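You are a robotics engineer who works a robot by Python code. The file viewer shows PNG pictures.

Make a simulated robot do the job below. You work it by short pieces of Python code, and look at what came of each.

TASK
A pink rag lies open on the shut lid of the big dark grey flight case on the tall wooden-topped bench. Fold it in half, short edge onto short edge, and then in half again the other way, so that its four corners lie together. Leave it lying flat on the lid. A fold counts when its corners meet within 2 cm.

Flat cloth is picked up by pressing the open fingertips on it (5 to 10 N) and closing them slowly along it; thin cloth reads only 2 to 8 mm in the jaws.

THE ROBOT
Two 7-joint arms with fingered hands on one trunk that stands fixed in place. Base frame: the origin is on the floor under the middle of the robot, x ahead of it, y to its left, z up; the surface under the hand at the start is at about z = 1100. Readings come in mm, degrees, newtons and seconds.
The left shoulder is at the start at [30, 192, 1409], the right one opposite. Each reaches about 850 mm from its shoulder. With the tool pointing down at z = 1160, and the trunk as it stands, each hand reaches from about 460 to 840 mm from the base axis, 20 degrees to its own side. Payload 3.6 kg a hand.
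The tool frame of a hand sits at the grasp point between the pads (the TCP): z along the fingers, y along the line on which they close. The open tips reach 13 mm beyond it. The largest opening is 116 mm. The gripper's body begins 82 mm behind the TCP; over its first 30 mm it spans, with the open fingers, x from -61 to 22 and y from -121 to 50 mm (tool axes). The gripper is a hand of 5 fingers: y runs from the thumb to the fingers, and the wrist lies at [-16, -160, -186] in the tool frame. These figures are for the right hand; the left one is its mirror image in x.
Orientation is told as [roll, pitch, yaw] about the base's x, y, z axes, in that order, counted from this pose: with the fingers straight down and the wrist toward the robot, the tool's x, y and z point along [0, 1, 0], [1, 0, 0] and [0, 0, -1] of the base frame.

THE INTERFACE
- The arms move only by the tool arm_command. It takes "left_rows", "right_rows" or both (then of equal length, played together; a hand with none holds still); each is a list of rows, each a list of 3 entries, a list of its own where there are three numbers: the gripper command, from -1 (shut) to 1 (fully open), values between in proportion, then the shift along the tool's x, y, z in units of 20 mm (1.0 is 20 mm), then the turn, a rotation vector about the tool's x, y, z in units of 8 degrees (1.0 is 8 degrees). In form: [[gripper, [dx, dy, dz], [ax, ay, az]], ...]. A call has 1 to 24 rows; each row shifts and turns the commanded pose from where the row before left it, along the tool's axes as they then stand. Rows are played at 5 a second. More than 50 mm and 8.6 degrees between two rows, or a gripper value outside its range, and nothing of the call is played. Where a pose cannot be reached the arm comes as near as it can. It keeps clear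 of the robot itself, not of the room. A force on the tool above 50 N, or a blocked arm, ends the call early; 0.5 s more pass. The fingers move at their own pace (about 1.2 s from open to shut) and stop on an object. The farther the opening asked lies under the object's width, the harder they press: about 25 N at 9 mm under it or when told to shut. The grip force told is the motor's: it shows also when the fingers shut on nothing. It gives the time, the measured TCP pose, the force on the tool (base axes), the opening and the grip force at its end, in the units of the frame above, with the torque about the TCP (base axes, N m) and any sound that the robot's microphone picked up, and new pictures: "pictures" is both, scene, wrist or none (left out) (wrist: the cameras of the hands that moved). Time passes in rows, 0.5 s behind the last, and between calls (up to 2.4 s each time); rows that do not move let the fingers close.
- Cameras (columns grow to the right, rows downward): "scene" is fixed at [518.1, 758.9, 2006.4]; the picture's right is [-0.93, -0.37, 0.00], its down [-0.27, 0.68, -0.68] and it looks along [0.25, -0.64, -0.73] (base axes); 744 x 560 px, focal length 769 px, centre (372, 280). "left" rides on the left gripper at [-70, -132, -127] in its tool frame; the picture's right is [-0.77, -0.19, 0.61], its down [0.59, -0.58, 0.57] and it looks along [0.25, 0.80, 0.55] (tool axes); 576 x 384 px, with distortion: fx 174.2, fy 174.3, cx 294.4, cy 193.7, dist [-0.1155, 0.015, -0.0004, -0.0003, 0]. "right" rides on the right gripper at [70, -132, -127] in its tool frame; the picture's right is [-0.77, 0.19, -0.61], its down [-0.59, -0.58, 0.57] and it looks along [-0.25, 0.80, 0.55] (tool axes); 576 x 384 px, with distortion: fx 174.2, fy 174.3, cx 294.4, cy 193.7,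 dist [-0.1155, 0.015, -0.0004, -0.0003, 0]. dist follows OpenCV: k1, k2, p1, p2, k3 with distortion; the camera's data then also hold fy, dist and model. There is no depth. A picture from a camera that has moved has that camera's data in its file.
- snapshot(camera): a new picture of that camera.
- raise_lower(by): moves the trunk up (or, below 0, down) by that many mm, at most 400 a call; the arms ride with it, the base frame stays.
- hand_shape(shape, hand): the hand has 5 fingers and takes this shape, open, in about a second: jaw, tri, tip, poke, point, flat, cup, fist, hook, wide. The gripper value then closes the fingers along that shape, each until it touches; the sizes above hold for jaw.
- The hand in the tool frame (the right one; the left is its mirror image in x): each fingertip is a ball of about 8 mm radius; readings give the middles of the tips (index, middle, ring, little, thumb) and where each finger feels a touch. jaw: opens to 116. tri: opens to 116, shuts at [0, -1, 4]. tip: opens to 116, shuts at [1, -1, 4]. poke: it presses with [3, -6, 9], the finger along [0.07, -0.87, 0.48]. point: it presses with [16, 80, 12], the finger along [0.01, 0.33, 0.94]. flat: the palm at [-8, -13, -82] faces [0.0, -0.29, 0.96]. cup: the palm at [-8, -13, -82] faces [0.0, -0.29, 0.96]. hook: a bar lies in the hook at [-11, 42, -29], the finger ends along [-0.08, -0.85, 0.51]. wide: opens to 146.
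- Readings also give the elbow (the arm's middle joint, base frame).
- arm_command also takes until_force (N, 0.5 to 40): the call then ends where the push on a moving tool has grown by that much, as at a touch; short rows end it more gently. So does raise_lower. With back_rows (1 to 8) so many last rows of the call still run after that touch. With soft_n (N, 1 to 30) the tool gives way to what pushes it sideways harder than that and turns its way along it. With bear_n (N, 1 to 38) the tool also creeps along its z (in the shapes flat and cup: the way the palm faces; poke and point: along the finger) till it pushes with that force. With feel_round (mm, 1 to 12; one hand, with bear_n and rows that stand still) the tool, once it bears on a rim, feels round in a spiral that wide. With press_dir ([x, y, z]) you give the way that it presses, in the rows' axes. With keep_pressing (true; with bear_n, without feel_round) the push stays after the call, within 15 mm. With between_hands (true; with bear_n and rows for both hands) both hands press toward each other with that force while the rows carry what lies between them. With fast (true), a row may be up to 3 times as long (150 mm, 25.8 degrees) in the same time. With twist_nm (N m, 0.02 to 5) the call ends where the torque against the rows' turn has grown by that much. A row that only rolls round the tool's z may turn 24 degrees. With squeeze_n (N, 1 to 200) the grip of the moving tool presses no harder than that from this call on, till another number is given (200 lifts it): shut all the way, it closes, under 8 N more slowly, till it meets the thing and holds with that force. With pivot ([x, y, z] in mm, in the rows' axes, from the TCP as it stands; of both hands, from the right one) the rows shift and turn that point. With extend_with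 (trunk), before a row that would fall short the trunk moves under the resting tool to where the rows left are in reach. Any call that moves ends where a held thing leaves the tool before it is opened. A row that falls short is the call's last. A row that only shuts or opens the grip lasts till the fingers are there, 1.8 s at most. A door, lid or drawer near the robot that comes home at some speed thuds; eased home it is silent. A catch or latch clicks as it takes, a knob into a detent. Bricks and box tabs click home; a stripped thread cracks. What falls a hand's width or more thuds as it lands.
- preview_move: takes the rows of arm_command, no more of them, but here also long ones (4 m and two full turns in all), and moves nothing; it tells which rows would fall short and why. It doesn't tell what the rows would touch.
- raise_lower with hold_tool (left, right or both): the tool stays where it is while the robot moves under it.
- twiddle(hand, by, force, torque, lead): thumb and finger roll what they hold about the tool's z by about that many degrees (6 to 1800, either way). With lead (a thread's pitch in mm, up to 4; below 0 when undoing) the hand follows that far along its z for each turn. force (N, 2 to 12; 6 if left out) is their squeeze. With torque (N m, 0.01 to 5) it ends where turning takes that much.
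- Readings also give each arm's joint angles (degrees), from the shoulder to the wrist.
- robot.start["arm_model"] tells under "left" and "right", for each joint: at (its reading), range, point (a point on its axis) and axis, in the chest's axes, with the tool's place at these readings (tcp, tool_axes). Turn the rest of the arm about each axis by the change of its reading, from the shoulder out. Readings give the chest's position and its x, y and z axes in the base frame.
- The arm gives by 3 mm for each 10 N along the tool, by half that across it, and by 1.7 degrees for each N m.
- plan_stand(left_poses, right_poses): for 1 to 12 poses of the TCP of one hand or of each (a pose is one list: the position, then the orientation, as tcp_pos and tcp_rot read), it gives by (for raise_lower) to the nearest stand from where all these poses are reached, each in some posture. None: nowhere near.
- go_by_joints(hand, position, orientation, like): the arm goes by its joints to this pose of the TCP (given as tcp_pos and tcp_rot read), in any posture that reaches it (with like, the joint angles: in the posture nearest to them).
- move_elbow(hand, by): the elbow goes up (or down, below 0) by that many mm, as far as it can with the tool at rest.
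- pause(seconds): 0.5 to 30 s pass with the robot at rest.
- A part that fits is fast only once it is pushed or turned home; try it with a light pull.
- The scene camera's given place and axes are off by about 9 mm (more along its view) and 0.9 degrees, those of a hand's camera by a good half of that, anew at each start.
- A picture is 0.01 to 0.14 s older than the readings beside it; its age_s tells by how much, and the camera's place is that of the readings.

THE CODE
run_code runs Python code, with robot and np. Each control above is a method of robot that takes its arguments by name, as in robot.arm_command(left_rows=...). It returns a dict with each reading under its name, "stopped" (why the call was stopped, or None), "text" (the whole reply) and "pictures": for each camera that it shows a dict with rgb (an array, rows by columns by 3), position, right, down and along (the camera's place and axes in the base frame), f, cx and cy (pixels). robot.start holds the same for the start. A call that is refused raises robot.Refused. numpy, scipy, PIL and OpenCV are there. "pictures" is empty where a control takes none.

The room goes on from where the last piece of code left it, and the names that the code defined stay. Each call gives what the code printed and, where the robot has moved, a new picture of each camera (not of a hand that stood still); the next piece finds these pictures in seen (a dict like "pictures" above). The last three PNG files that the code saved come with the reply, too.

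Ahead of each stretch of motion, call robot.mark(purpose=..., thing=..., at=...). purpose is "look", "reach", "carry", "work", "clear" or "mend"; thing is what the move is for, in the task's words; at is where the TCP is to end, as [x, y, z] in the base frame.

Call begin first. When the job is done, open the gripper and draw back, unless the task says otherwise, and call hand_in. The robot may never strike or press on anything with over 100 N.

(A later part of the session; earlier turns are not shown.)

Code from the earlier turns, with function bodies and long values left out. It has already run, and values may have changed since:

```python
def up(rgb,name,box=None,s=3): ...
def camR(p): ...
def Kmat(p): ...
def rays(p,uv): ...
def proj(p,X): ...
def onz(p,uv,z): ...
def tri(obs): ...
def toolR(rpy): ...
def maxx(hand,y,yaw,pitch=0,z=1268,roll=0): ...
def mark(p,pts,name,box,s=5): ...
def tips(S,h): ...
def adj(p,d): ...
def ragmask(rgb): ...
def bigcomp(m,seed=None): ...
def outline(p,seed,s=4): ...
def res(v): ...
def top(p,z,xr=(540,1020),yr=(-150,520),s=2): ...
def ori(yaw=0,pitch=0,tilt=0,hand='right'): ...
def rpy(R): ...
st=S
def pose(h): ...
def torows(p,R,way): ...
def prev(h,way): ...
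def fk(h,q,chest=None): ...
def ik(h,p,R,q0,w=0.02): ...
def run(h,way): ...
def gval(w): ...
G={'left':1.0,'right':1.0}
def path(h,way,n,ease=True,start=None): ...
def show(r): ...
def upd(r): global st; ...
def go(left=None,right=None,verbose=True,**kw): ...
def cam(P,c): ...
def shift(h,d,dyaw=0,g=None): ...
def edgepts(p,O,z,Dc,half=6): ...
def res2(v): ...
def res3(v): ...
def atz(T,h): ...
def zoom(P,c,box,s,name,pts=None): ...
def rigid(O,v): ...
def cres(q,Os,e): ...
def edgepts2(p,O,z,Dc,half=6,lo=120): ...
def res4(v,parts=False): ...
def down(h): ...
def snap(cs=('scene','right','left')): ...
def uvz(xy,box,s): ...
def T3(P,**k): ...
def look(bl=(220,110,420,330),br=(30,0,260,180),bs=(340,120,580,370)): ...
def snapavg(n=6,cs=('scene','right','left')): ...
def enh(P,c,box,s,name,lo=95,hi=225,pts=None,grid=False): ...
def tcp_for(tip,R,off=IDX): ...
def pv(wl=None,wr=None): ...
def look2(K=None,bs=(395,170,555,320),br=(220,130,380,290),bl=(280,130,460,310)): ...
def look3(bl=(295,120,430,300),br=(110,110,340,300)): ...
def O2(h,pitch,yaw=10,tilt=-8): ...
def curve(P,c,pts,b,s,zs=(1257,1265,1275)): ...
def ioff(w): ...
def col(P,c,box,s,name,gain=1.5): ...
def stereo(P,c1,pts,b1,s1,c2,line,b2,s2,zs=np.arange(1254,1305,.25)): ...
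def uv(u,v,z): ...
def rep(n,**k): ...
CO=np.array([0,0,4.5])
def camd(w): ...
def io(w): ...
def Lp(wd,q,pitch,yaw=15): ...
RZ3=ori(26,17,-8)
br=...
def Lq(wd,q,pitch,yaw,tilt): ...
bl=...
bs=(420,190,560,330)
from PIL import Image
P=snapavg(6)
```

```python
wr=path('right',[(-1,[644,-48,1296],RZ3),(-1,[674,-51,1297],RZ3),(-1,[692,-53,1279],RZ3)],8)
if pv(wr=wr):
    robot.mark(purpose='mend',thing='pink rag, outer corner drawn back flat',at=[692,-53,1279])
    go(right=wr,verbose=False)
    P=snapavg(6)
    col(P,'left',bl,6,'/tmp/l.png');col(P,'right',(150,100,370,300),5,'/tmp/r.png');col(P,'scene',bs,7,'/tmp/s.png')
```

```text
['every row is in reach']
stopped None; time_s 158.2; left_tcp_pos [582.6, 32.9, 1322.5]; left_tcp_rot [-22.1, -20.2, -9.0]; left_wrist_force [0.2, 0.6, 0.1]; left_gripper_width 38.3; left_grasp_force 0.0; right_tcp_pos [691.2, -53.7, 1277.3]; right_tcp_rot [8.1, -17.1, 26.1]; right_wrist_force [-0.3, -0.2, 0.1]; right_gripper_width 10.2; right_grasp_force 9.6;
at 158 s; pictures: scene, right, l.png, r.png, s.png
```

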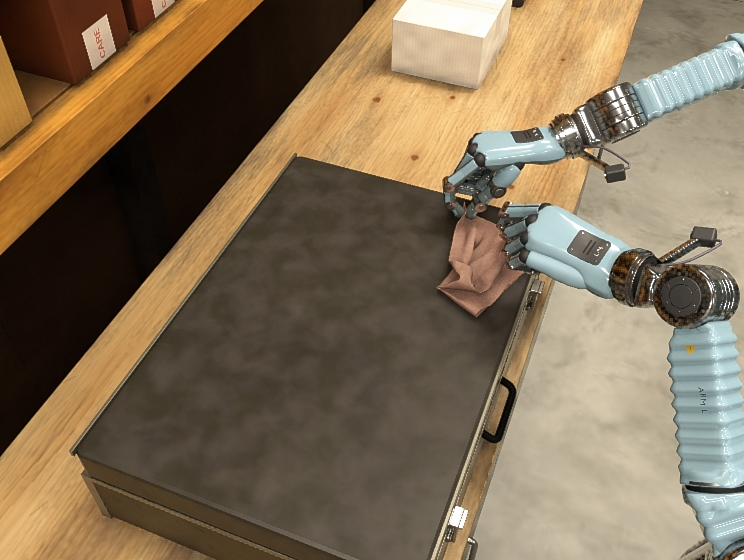

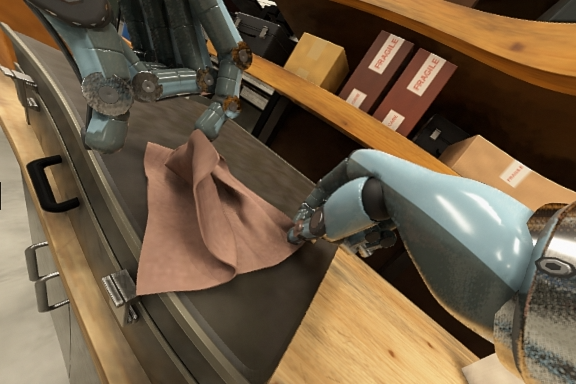

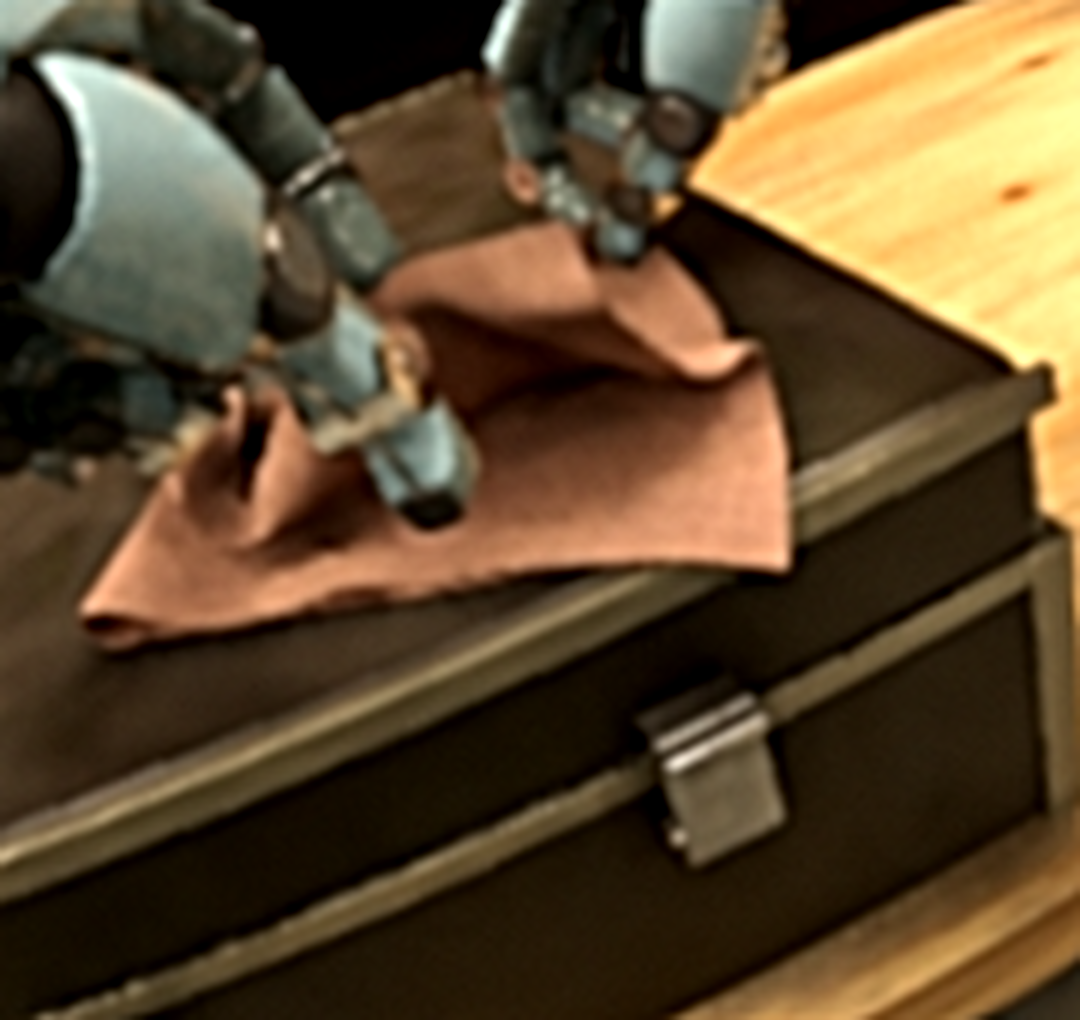

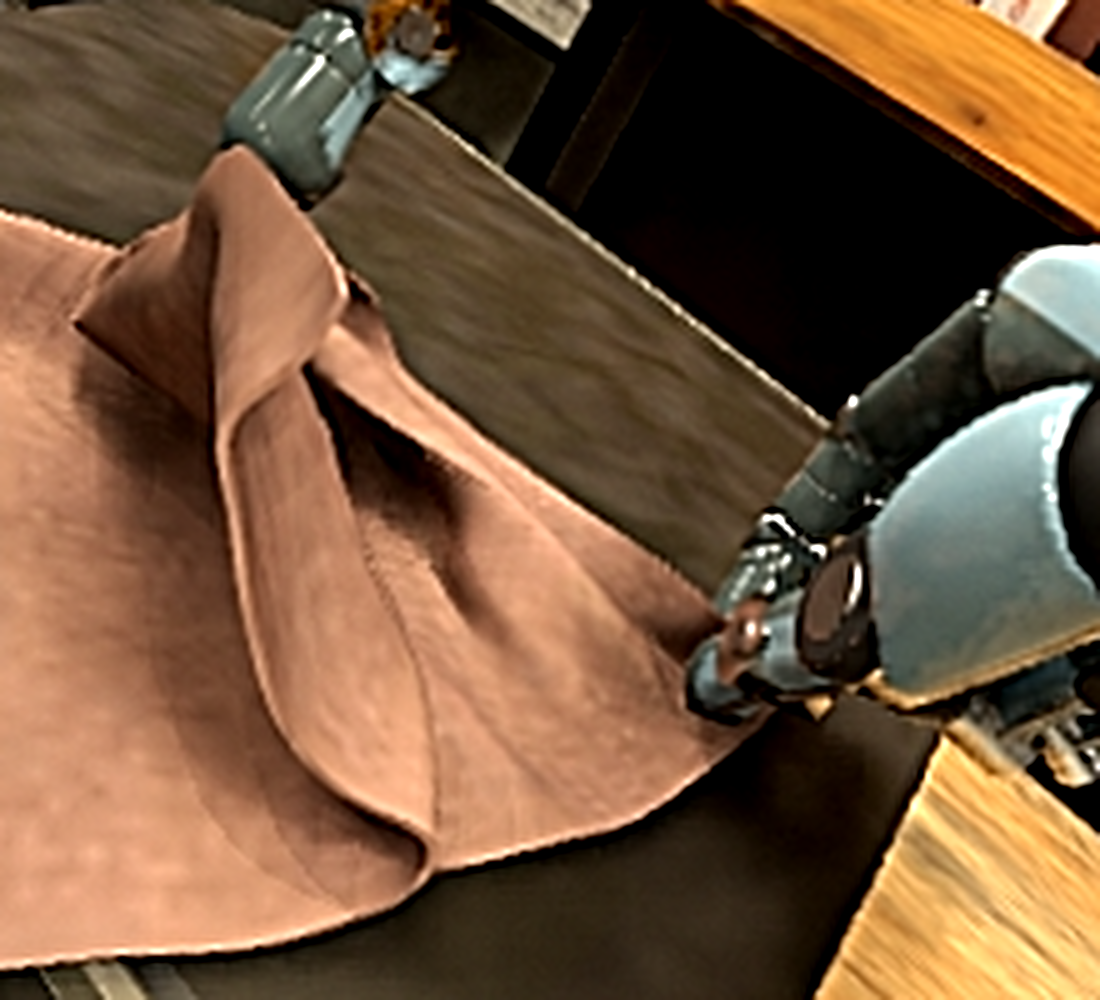

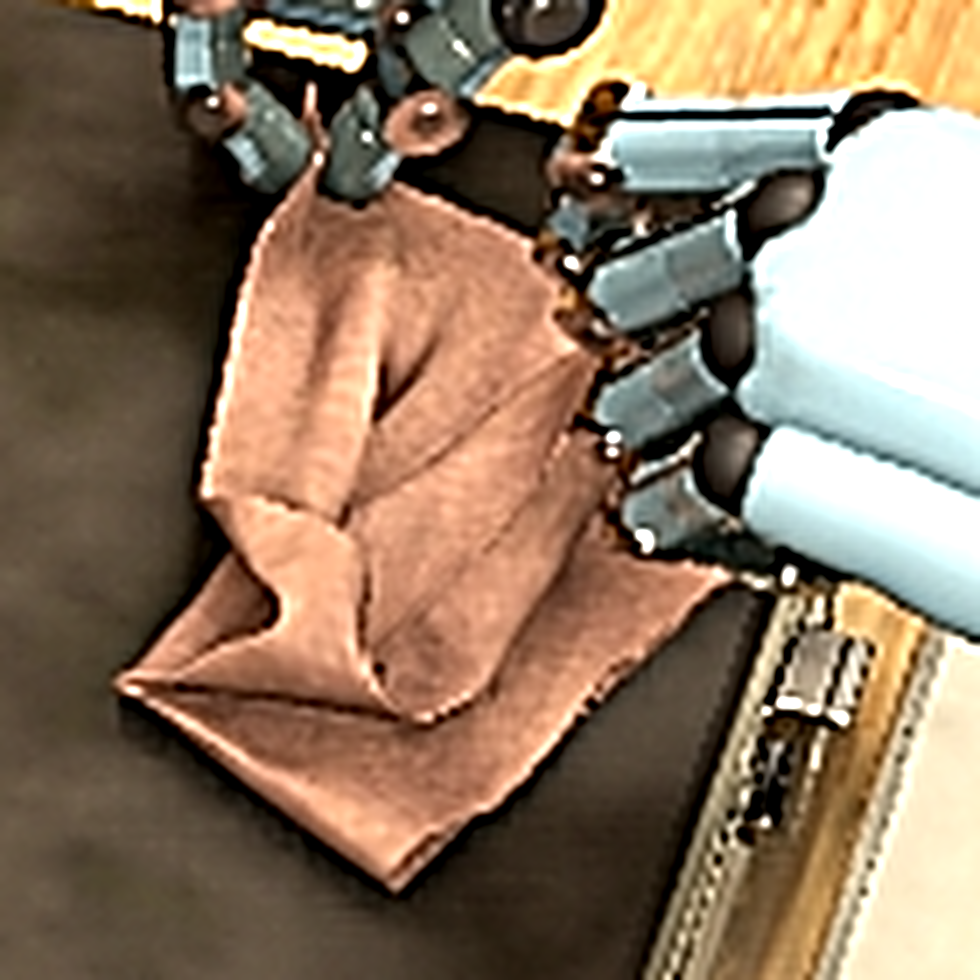

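```python
b2=(150,100,370,300)
curve(P,'right',[(770,715),(640,820),(540,850),(435,870),(330,915),(200,950)],b2,5)
b3=(110,120,330,320)
col(P,'right',b3,5,'/tmp/r.png')
enh(P,'right',(120,220,260,310),8,'/tmp/r2.png',lo=40,hi=215)
rep('near',left=((790,572),bl,6),right=(((137.5-110+.5)*5,(294-120+.5)*5),b3,5))
print(tips(st,'left').round(1)[[0,4]],tips(st,'right').round(1)[[0,4]])
```

```text
right (770, 715) [array([ 711. ,  -66.4, 1257. ]), array([ 697.1,  -67.1, 1265. ]), array([ 679.8,  -68.1, 1275. ])]
right (640, 820) [array([ 652.2,  -63.7, 1257. ]), array([ 642.7,  -64.7, 1265. ]), array([ 630.9,  -65.9, 1275. ])]
right (540, 850) [array([ 630.2,  -56.6, 1257. ]), array([ 622.4,  -58.1, 1265. ]), array([ 612.7,  -60. , 1275. ])]
right (435, 870) [array([ 612.9,  -49.3, 1257. ]), array([ 606.4,  -51.4, 1265. ]), array([ 598.3,  -54. , 1275. ])]
right (330, 915) [array([ 596. ,  -46.3, 1257. ]), array([ 590.7,  -48.5, 1265. ]), array([ 584.2,  -51.4, 1275. ])]
right (200, 950) [array([ 580.2,  -41.2, 1257. ]), array([ 576.1,  -43.9, 1265. ]), array([ 571.1,  -47.2, 1275. ])]
near [ 558.3  -26.9 1249.7] 2.4 u,v 525.8 -188.8
[[ 607.6   28.2 1328.6]
 [ 557.3   34.5 1309.4]] [[ 697.   -48.4 1275.8]
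 [ 683.2  -54.2 1272.6]]
at 158 s; pictures: r.png, r2.png
```

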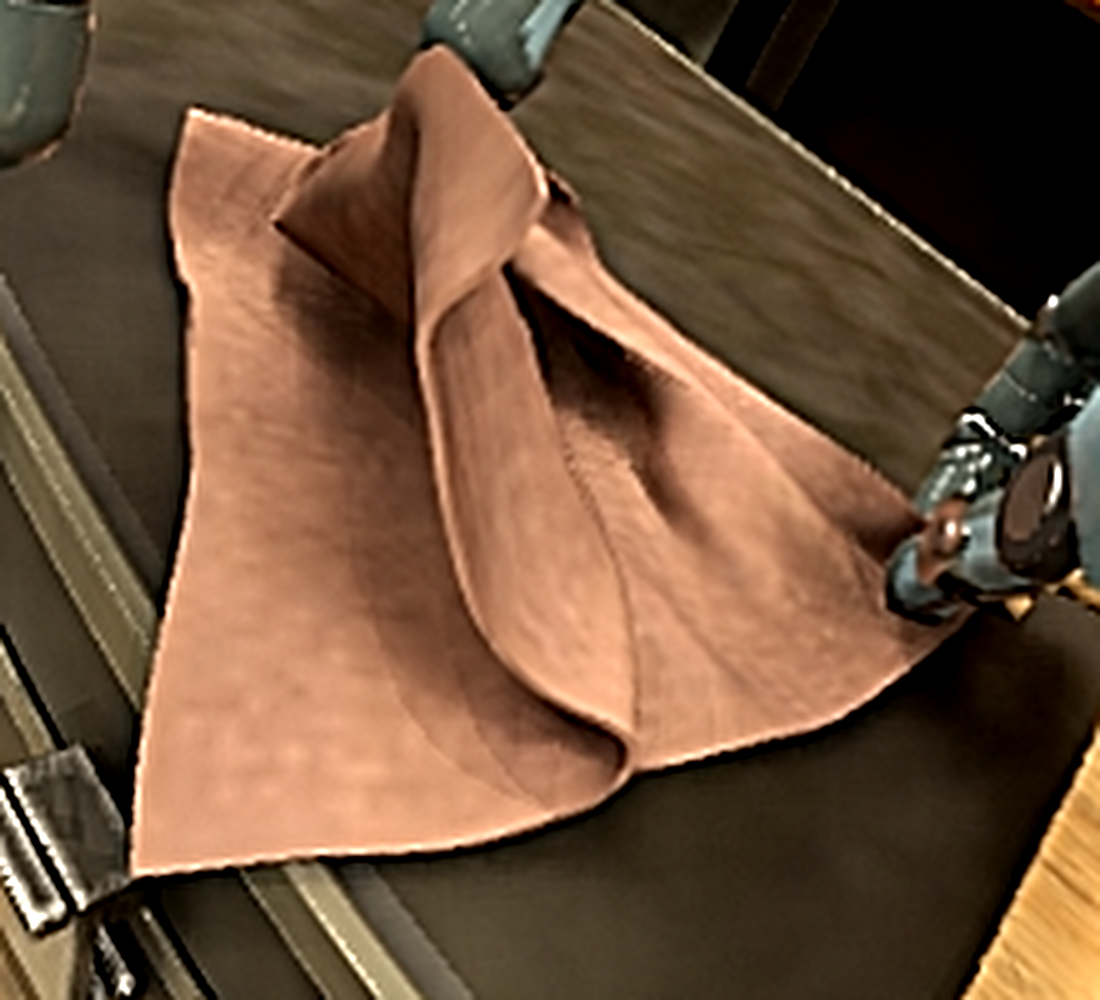

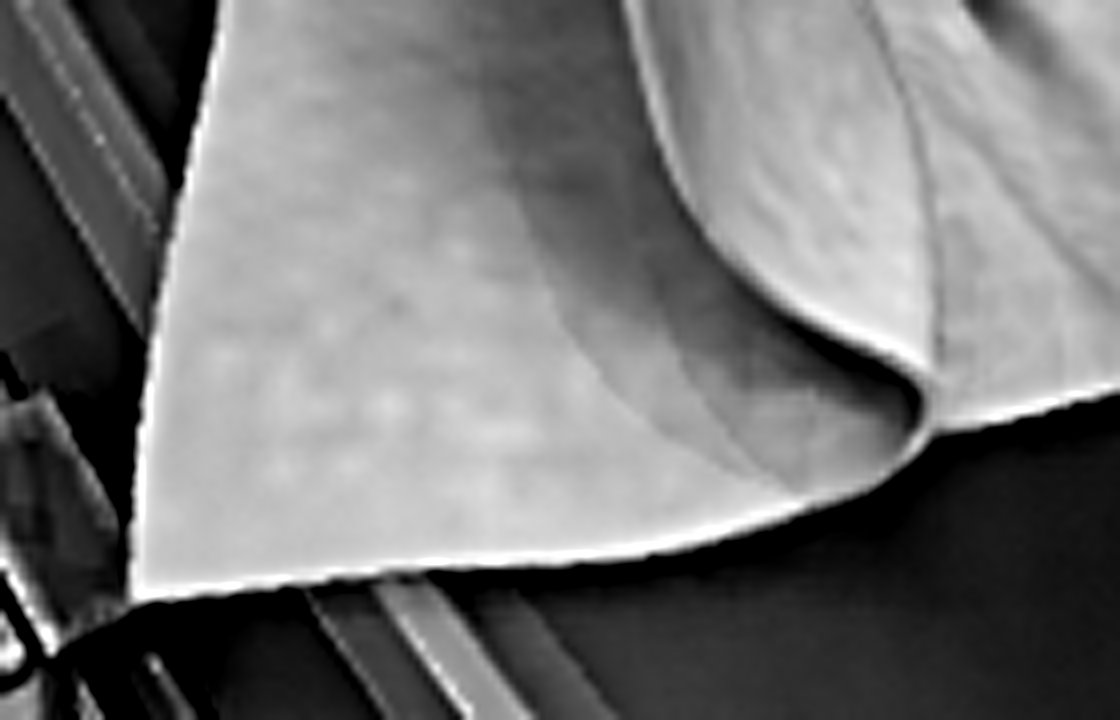

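```python
U=np.array([0.955,-0.296,0]);V=np.array([0.296,0.955,0])
col(P,'scene',(430,120,570,260),7,'/tmp/s.png');col(P,'left',(200,120,440,300),5,'/tmp/l.png');col(P,'right',(60,0,420,270),3,'/tmp/r.png')
```

```text
at 158 s; pictures: s.png, l.png, r.png
```

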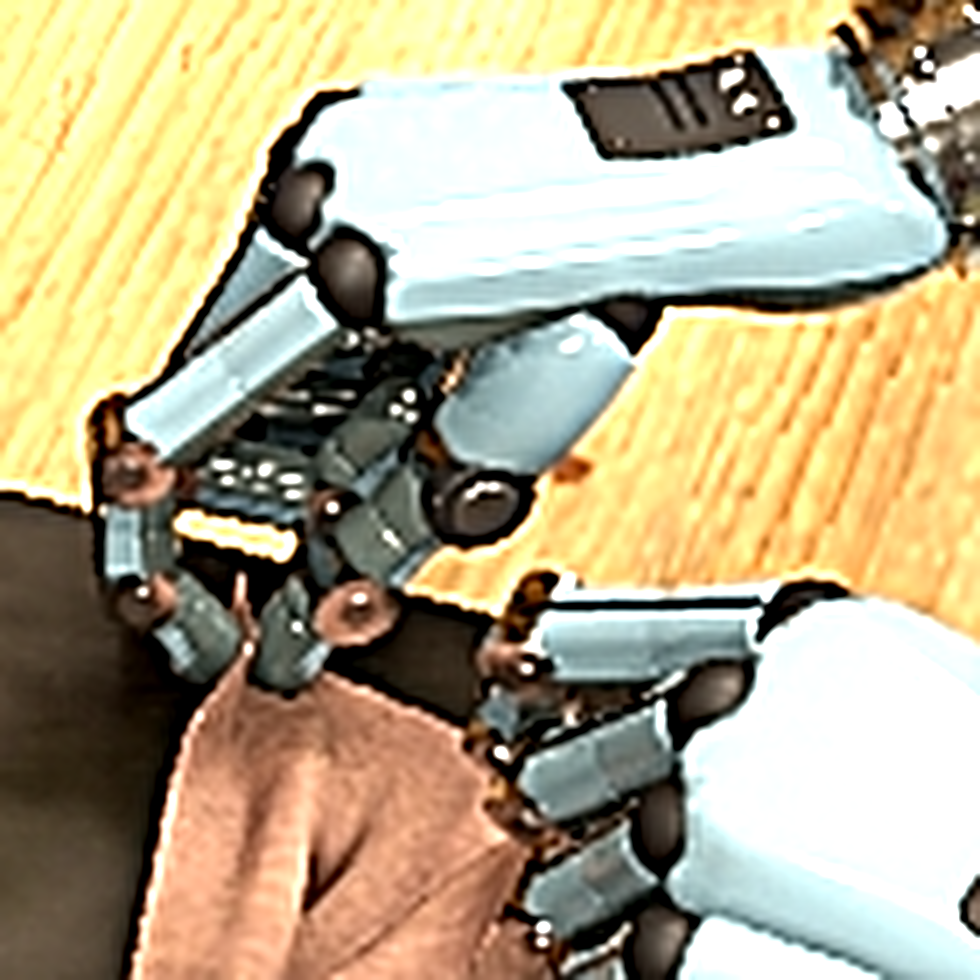

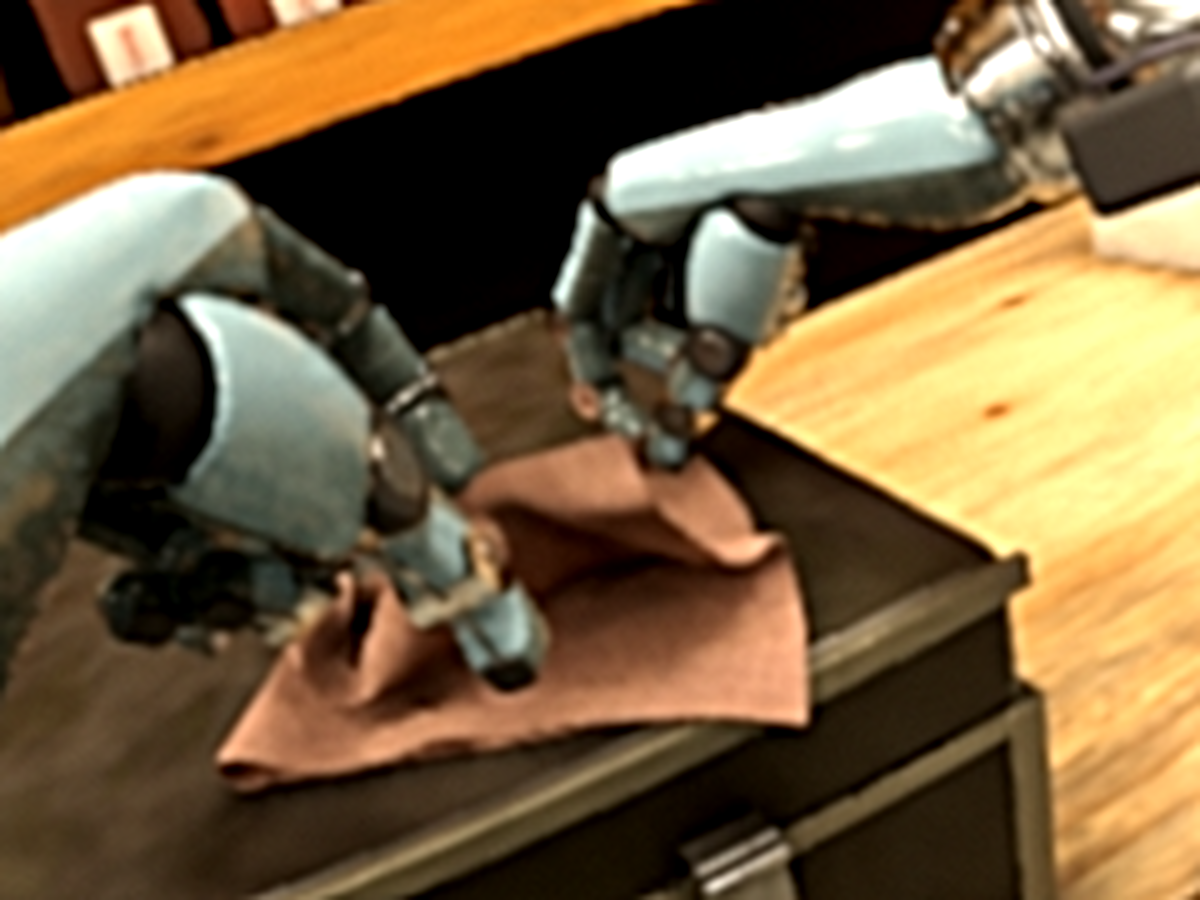

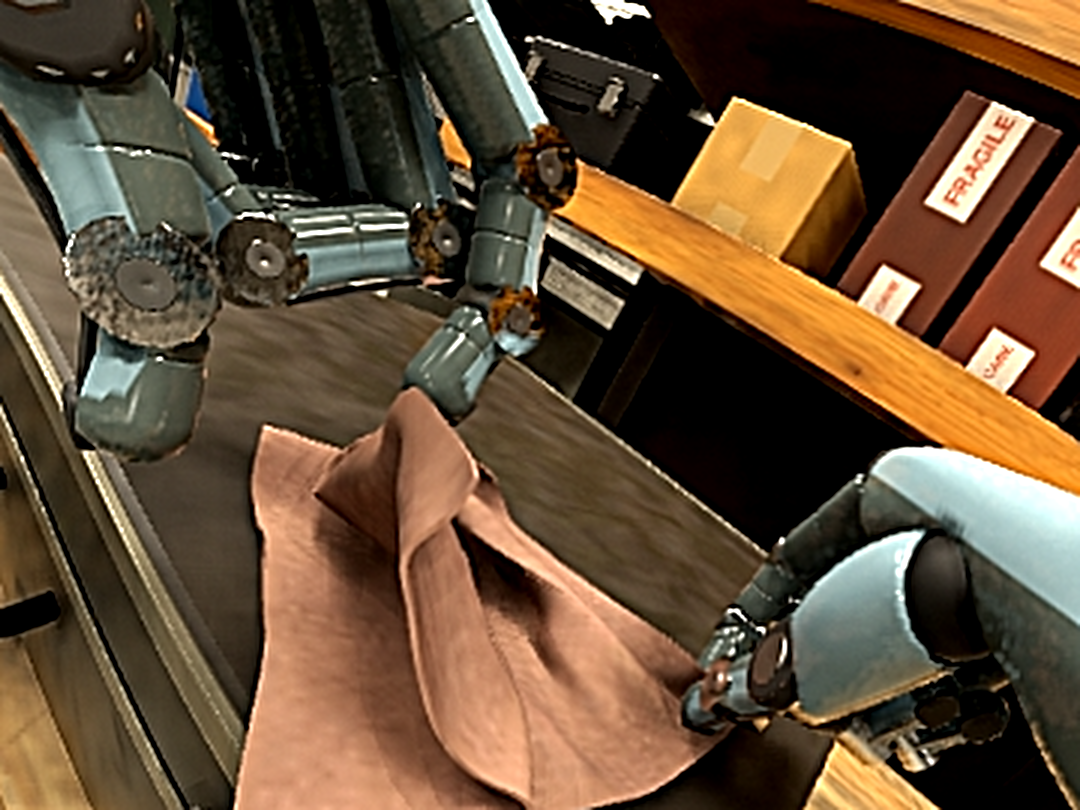

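```python
bS=(430,120,570,260);bL=(200,120,440,300);bR=(60,0,420,270)
def tool(h,X): p_,R_=pose(h);return (R_.T@(X-p_)).round(0)
for n,s_,l_ in [('R DIP',(143,600),(585,402)),('R PIP',(135,472),(562,312)),('R MCP',(345,280),(600,200)),('R thIP',(360,610),(672,420)),('R thMCP',(478,505),(715,352))]:
    X,e=T3(P,scene=(s_,bS,7),left=(l_,bL,5));print(n,X,e,tool('right',X))
for n,r_,l_ in [('L DIP',(517,320),(425,390)),('L PIP',(547,168),(360,300)),('L thIP',(147,285),(485,550))]:
    X,e=T3(P,right=(r_,bR,3),left=(l_,bL,5));print(n,X,e,tool('left',X))
X,e=T3(P,right=((412,392),bR,3),left=((463,495),bL,5));print('handle',X,e,tool('left',X))
X,e=T3(P,right=((476,470),bR,3),left=((622,435),bL,5));print('far corner',X,e,tool('left',X))
X,e=T3(P,right=((405,548),bR,3),left=((648,505),bL,5));print('strip crease at short edge',X,e,tool('left',X))
X,e=T3(P,right=((316,495),bR,3),scene=((425,720),bs,7));print('bulge',X,e)
X,e=T3(P,left=((345,578),bL,5),scene=((205,492),bs,7));print('left top corner',X,e)
X,e=T3(P,right=((263,427),bR,3),scene=((398,890),bs,7));print('left near corner',X,e)
```

```text
R DIP [ 709.9  -37.4 1290.7] 0.5 [ 7. 27. -5.]
R PIP [ 714.7  -39.3 1324.8] 1.2 [  8.  40. -37.]
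R MCP [ 681.3  -56.7 1367.8] 0.5 [ 14.  17. -88.]
R thIP [ 668.3  -54.5 1288.3] 0.2 [ 12. -17. -15.]
R thMCP [ 649.9  -68.1 1312.6] 0.2 [ 12. -31. -45.]
L DIP [ 621.2   26.  1348.5] 1.4 [ -5.  46. -10.]
L PIP [ 615.5   32.9 1379.4] 2.9 [-11.  50. -41.]
L thIP [ 555.4   31.1 1332.2] 0.3 [-13. -22. -15.]
handle [ 604.1   27.9 1324.2] 1.6 [ 1. 21.  6.]
far corner [ 590.7  -12.8 1328.1] 1.9 [-41.  16.  16.]
strip crease at short edge [ 583.9  -11.8 1311.2] 1.9 [-36.   4.  29.]
bulge [ 625.9   83.1 1262.5] 0.6
left top corner [ 676.3   67.5 1283. ] 4.3
left near corner [ 621.1  125.7 1264. ] 2.4
at 158 s; pictures: none, as the robot has not moved
```

```python
def skel(h,w,p,R):
    m=1 if h=='right' else -1
    k=np.clip((w-10)/28.,-0.3,3)
    tip=[1,6.8+19.2*k,4];dip=[2,27+19*min(k,1)+12*max(k-1,0),-5-5*k];pip=[4,40+10*min(k,1)+5*max(k-1,0),-37-4*k];mcp=[10,17,-88]
    tt=[2,-8.5-19.7*k,3];ti=[5,-17-5*k-10*max(k-1,0),-15];tm=[7,-31-4*max(k-1,0),-45];tb=[3,-70,-95]
    segs=[(tip,dip,9),(dip,pip,10),(pip,mcp,11),(tt,ti,10),(ti,tm,12),(tm,tb,18),(mcp,[5,-100,-150],14),([5,-100,-150],[-16,-160,-186],30),([70,-132,-127],[70,-132,-127],25),([70,-132,-127],[10,-160,-186],8)]
    out=[]
    for a,b,r in segs:
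        for t in np.linspace(0,1,7):
            q=(np.array(a)*(1-t)+np.array(b)*t)*[m,1,1];out.append(np.r_[p+R@q,r])
    return np.array(out)
def clear(l,r):
    A=skel('left',(l[0]+1)*58,l[1],l[2]);B=skel('right',max(10,(r[0]+1)*58),r[1],r[2])
    d=np.linalg.norm(A[:,None,:3]-B[None,:,:3],axis=2)-A[:,None,3]-B[None,:,3]
    i,j=np.unravel_index(d.argmin(),d.shape);return round(float(d.min())),int(i//7),int(j//7)
now=lambda h:(G[h],)+pose(h)
print(clear(now('left'),now('right')))
HO=np.array([1,21,6.])
def LH(q,pitch,yaw,tilt,wd=38): 
    R_=O2('left',pitch,yaw,tilt);return (gval(wd),np.array(q,float)-R_@(HO+[0,(wd-38)/2,0]),R_)
for q in [(645,-12,1348),(657,-18,1351),(662,-20,1345)]:
    for o in [(20,9,-22),(20,16,-22),(20,22,-22),(20,16,-12)]:
        print(q,o,clear(LH(q,*o),now('right')),clear(LH(q,*o),(-1,pose('right')[0],ori(33,17,-18))))
```

```text
(82, 0, 5)
(645, -12, 1348) (20, 9, -22) (29, 1, 6) (45, 1, 6)
(645, -12, 1348) (20, 16, -22) (27, 1, 6) (43, 1, 6)
(645, -12, 1348) (20, 22, -22) (25, 1, 6) (41, 1, 6)
(645, -12, 1348) (20, 16, -12) (25, 1, 6) (41, 1, 6)
(657, -18, 1351) (20, 9, -22) (20, 1, 6) (35, 1, 6)
(657, -18, 1351) (20, 16, -22) (18, 1, 6) (33, 1, 6)
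(657, -18, 1351) (20, 22, -22) (16, 1, 6) (32, 1, 6)
(657, -18, 1351) (20, 16, -12) (16, 1, 6) (31, 1, 6)
(662, -20, 1345) (20, 9, -22) (17, 1, 6) (31, 1, 2)
(662, -20, 1345) (20, 16, -22) (15, 1, 6) (29, 1, 2)
(662, -20, 1345) (20, 22, -22) (13, 1, 6) (28, 1, 6)
(662, -20, 1345) (20, 16, -12) (12, 1, 6) (27, 1, 6)
at 158 s; pictures: none, as the robot has not moved
```

```python
wl=path('left',[LH((628,8,1344),20,9,-22),LH((655,-17,1350),20,9,-22)],8)
print([clear(w,now('right')) for w in wl])
def look3v(bl_=bl,br_=(110,100,340,320),bs_=(420,170,560,330),sl=6,sr=5,ss=7):
    global P
    P=snapavg(6);col(P,'left',bl_,sl,'/tmp/l.png');col(P,'right',br_,sr,'/tmp/r.png');col(P,'scene',bs_,ss,'/tmp/s.png')
if pv(wl=wl):
    robot.mark(purpose='mend',thing='pink rag, inner layer drawn back into line',at=wl[-1][1].round().tolist())
    go(left=wl,verbose=False)
    look3v(bl_=(230,180,410,350))
```

```text
[(79, 0, 5), (73, 1, 6), (64, 1, 6), (54, 1, 6), (44, 1, 6), (35, 1, 6), (27, 1, 6), (21, 1, 6)]
['every row is in reach']
stopped None; time_s 160.2; left_tcp_pos [634.8, -12.5, 1348.5]; left_tcp_rot [-21.9, -20.1, -9.0]; left_wrist_force [-0.2, -0.2, -0.7]; left_gripper_width 38.3; left_grasp_force 0.1; right_tcp_pos [691.7, -53.6, 1276.9]; right_tcp_rot [8.1, -17.1, 26.1]; right_wrist_force [0.4, 0.1, -0.8]; right_gripper_width 10.2; right_grasp_force 10.5;
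at 160 s; pictures: scene, left, l.png, r.png, s.png
```

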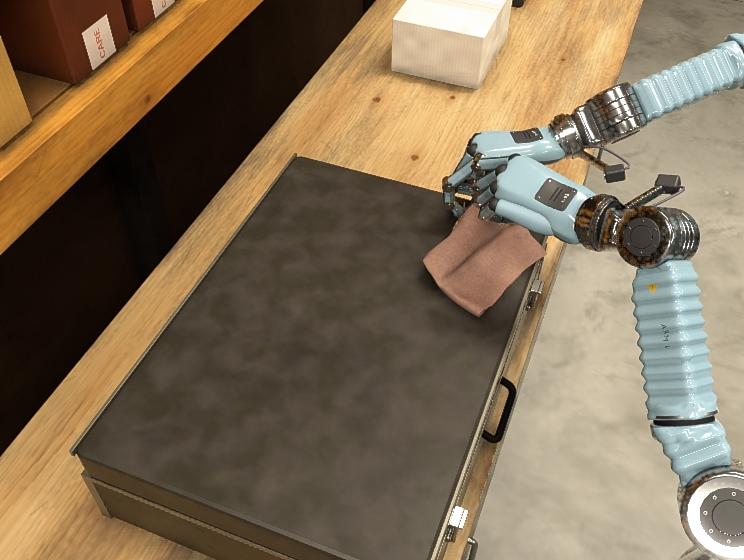

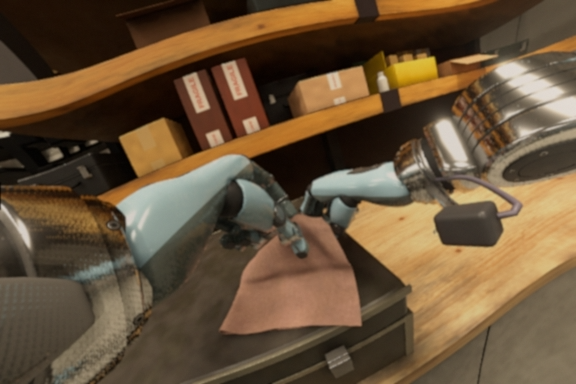

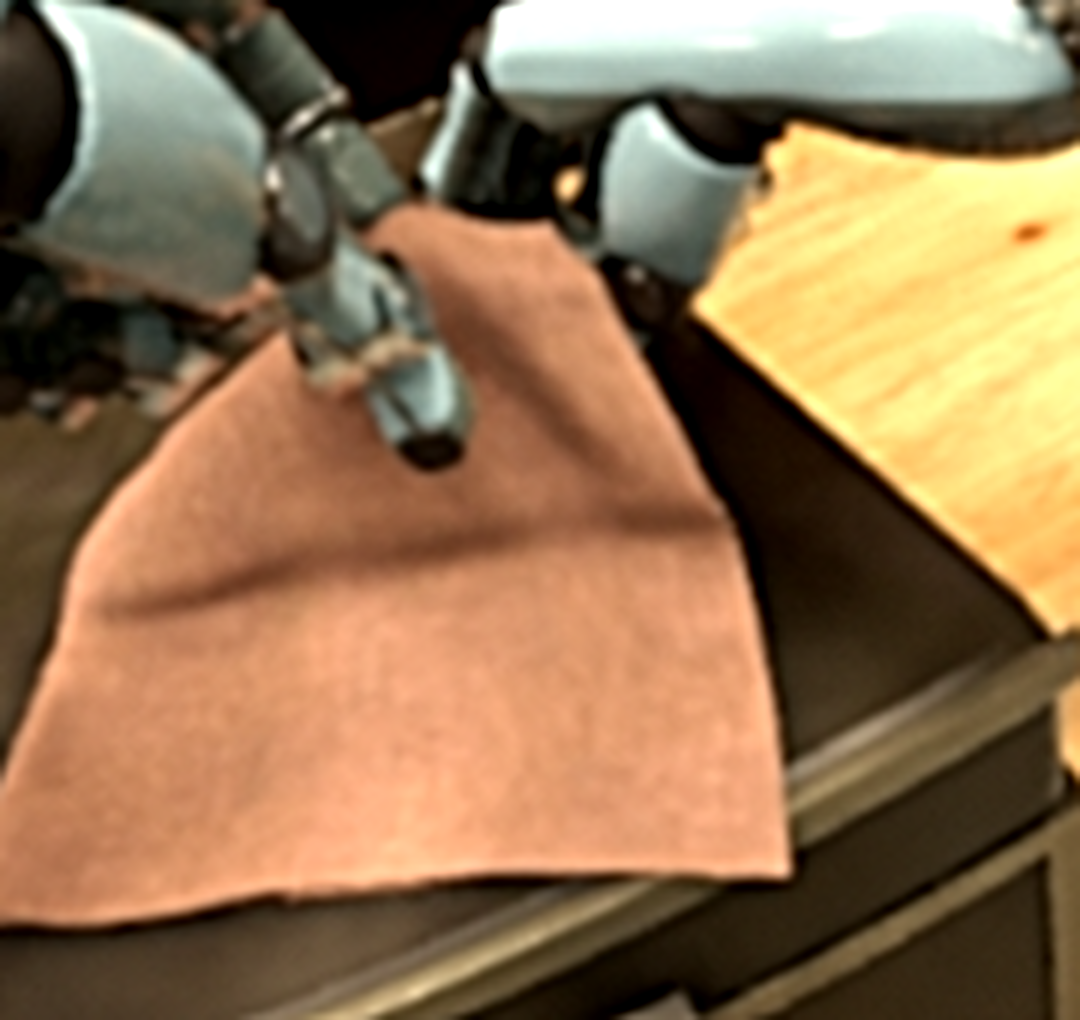

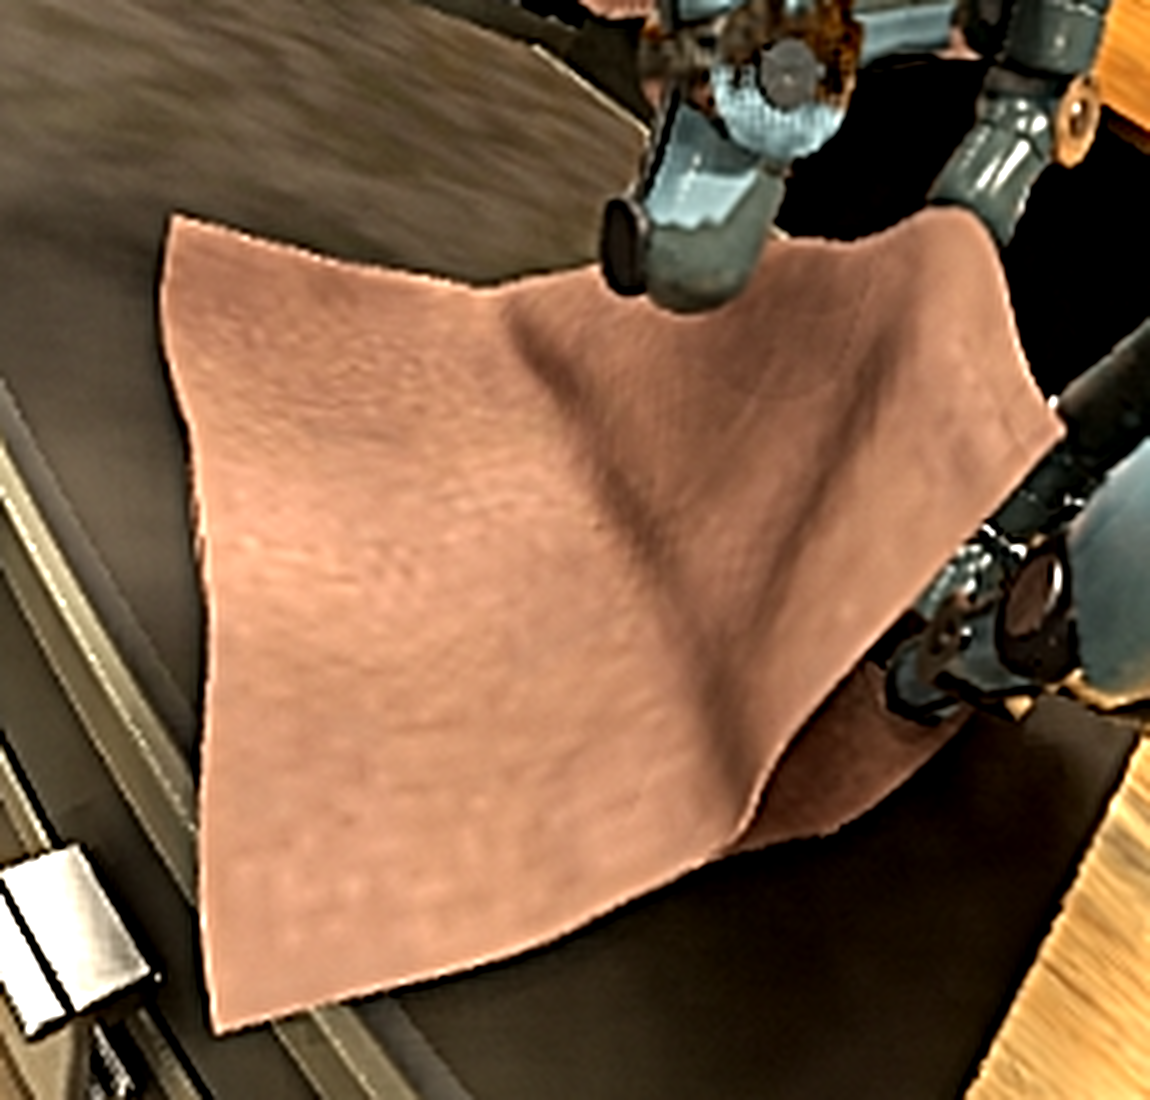

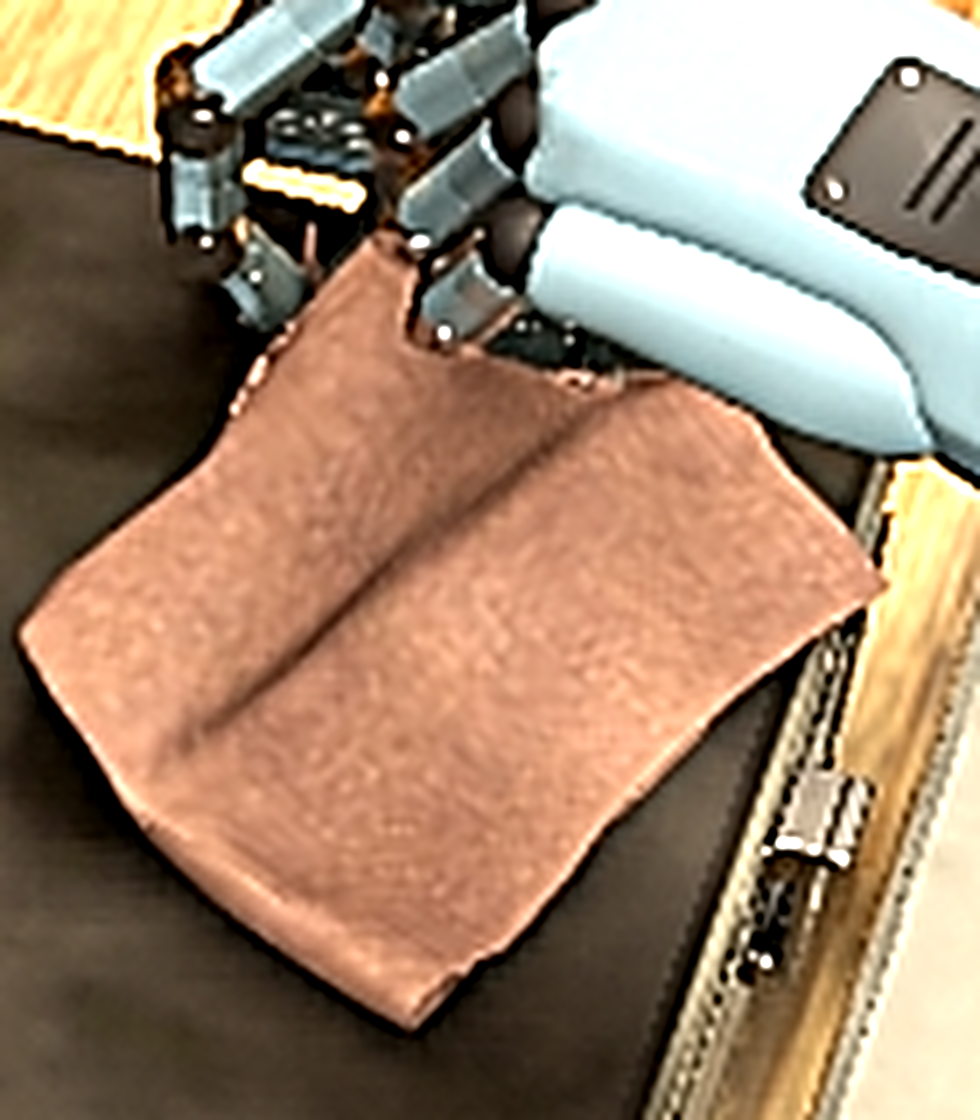

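```python
bl_=(230,180,410,350);br_=(110,100,340,320);bs_=(420,170,560,330)
def tr(n,**k):
    X,e=T3(P,**k);print(n,X,e,'u,v',round(X@U,1),round(X@V,1));return X
Ni=tr('inner near',left=((792,877),bl_,6),right=((218,1032),br_,5),scene=((888,585),bs_,7))
tr('inner far',left=((550,225),bl_,6),right=((1064,428),br_,5))
tr('left near',right=((175,214),br_,5),scene=((415,1030),bs_,7))
tr('left kink',right=((487,290),br_,5),scene=((130,805),bs_,7))
tr('short-edge lift-off',left=((728,520),bl_,6),right=((735,845),br_,5))
tr('left top',left=((165,440),bl_,6),scene=((20,630),bs_,7))
curve(P,'scene',[(20,630)],bs_,7,zs=(1280,1290,1300,1310,1320))
Image.fromarray(top(cam(P,'scene'),1262,xr=(530,780),yr=(-110,180),s=4)).save('/tmp/t.png')
col(P,'left',(200,200,400,350),6,'/tmp/l.png')
```

```text
inner near [ 561.9  -36.7 1250.7] 1.2 u,v 547.5 131.3
inner far [ 655.1  -53.3 1336.4] 0.5 u,v 641.4 143.0
left near [ 618.2  124.2 1263.6] 2.4 u,v 553.6 301.6
left kink [ 682.7   94.5 1267.7] 0.5 u,v 624.0 292.3
short-edge lift-off [ 611.5  -59.5 1278.8] 2.1 u,v 601.6 124.2
left top [ 719.3   60.7 1279.8] 5.5 u,v 669.0 270.9
scene (20, 630) [array([ 713.8,   70.2, 1280. ]), array([ 711.1,   79.7, 1290. ]), array([ 708.4,   89.2, 1300. ]), array([ 705.7,   98.7, 1310. ]), array([ 702.9,  108.3, 1320. ])]
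at 160 s; pictures: t.png, l.png
```

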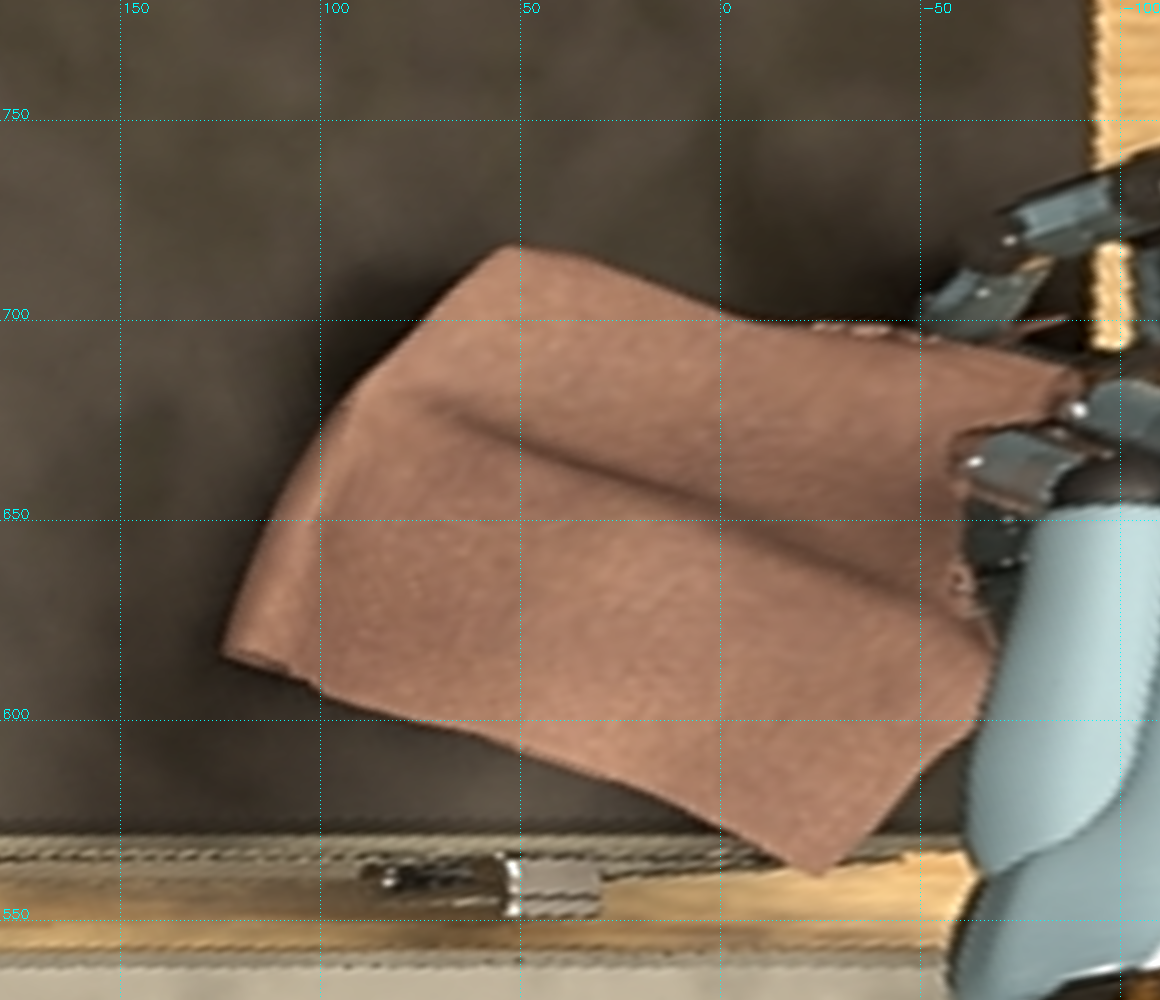

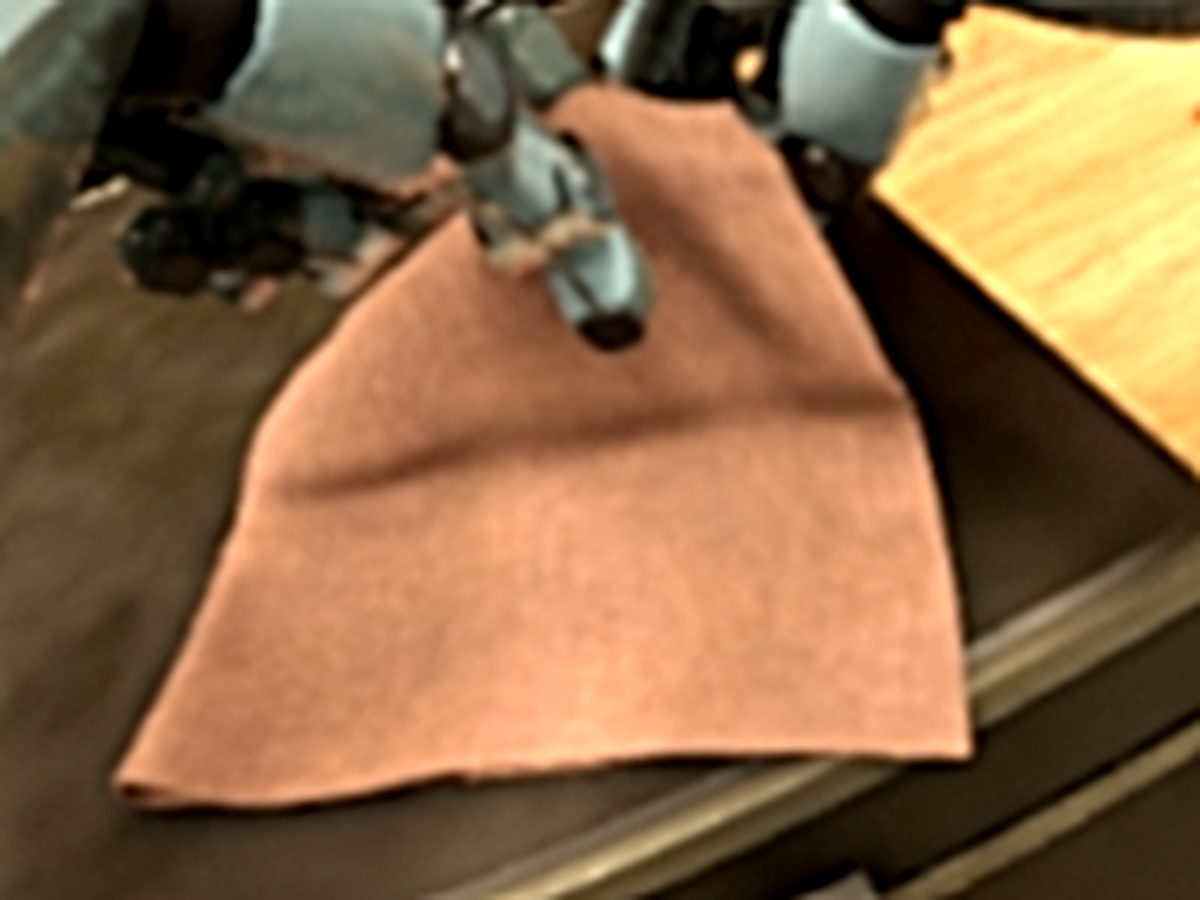

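```python
def W_(u,v,z): return U*u+V*v+np.array([0,0,z])
def RP(q,R_,g=-1): return (g,np.array(q,float)-R_@CO,R_)
print('right pinch u,v',(pose('right')[0]+pose('right')[1]@CO)@np.c_[U,V])
RZ4=ori(30,17,-12)
wl=path('left',[LH(W_(627,176,1330),20,9,-22),LH(W_(605,174,1321),20,9,-22),LH(W_(584,172,1303),20,9,-22)],11)
wr=path('right',[RP(W_(674,152,1285),RZ3),RP(W_(662,147,1306),ori(28,17,-10)),RP(W_(640,143,1320),RZ4)],11)
print([clear(a,b) for a,b in zip(wl,wr)]);print(wl[-1][1],wr[-1][1])
print(clear(LH(W_(574,171,1282),20,9,-22),wr[-1]),clear(LH(W_(574,171,1282),20,9,-22,wd=70),wr[-1]))
pv(wl,wr)
pv(path('left',[LH(W_(574,171,1282),20,9,-22),LH(W_(574,171,1282),20,9,-22,wd=76),LH(W_(545,171,1272),20,9,-22,wd=76)],12))
```

```text
right pinch u,v [677.  154.9]
[(21, 1, 6), (22, 1, 2), (23, 1, 2), (26, 1, 2), (31, 0, 4), (32, 0, 4), (34, 0, 4), (34, 1, 4), (33, 1, 4), (33, 1, 3), (31, 1, 3)]
[ 587.3   -3.9 1301.4] [ 652.9  -54.3 1324.2]
(39, 1, 3) (42, 1, 3)
['every row is in reach']
['every row is in reach']
at 160 s; pictures: scene
```

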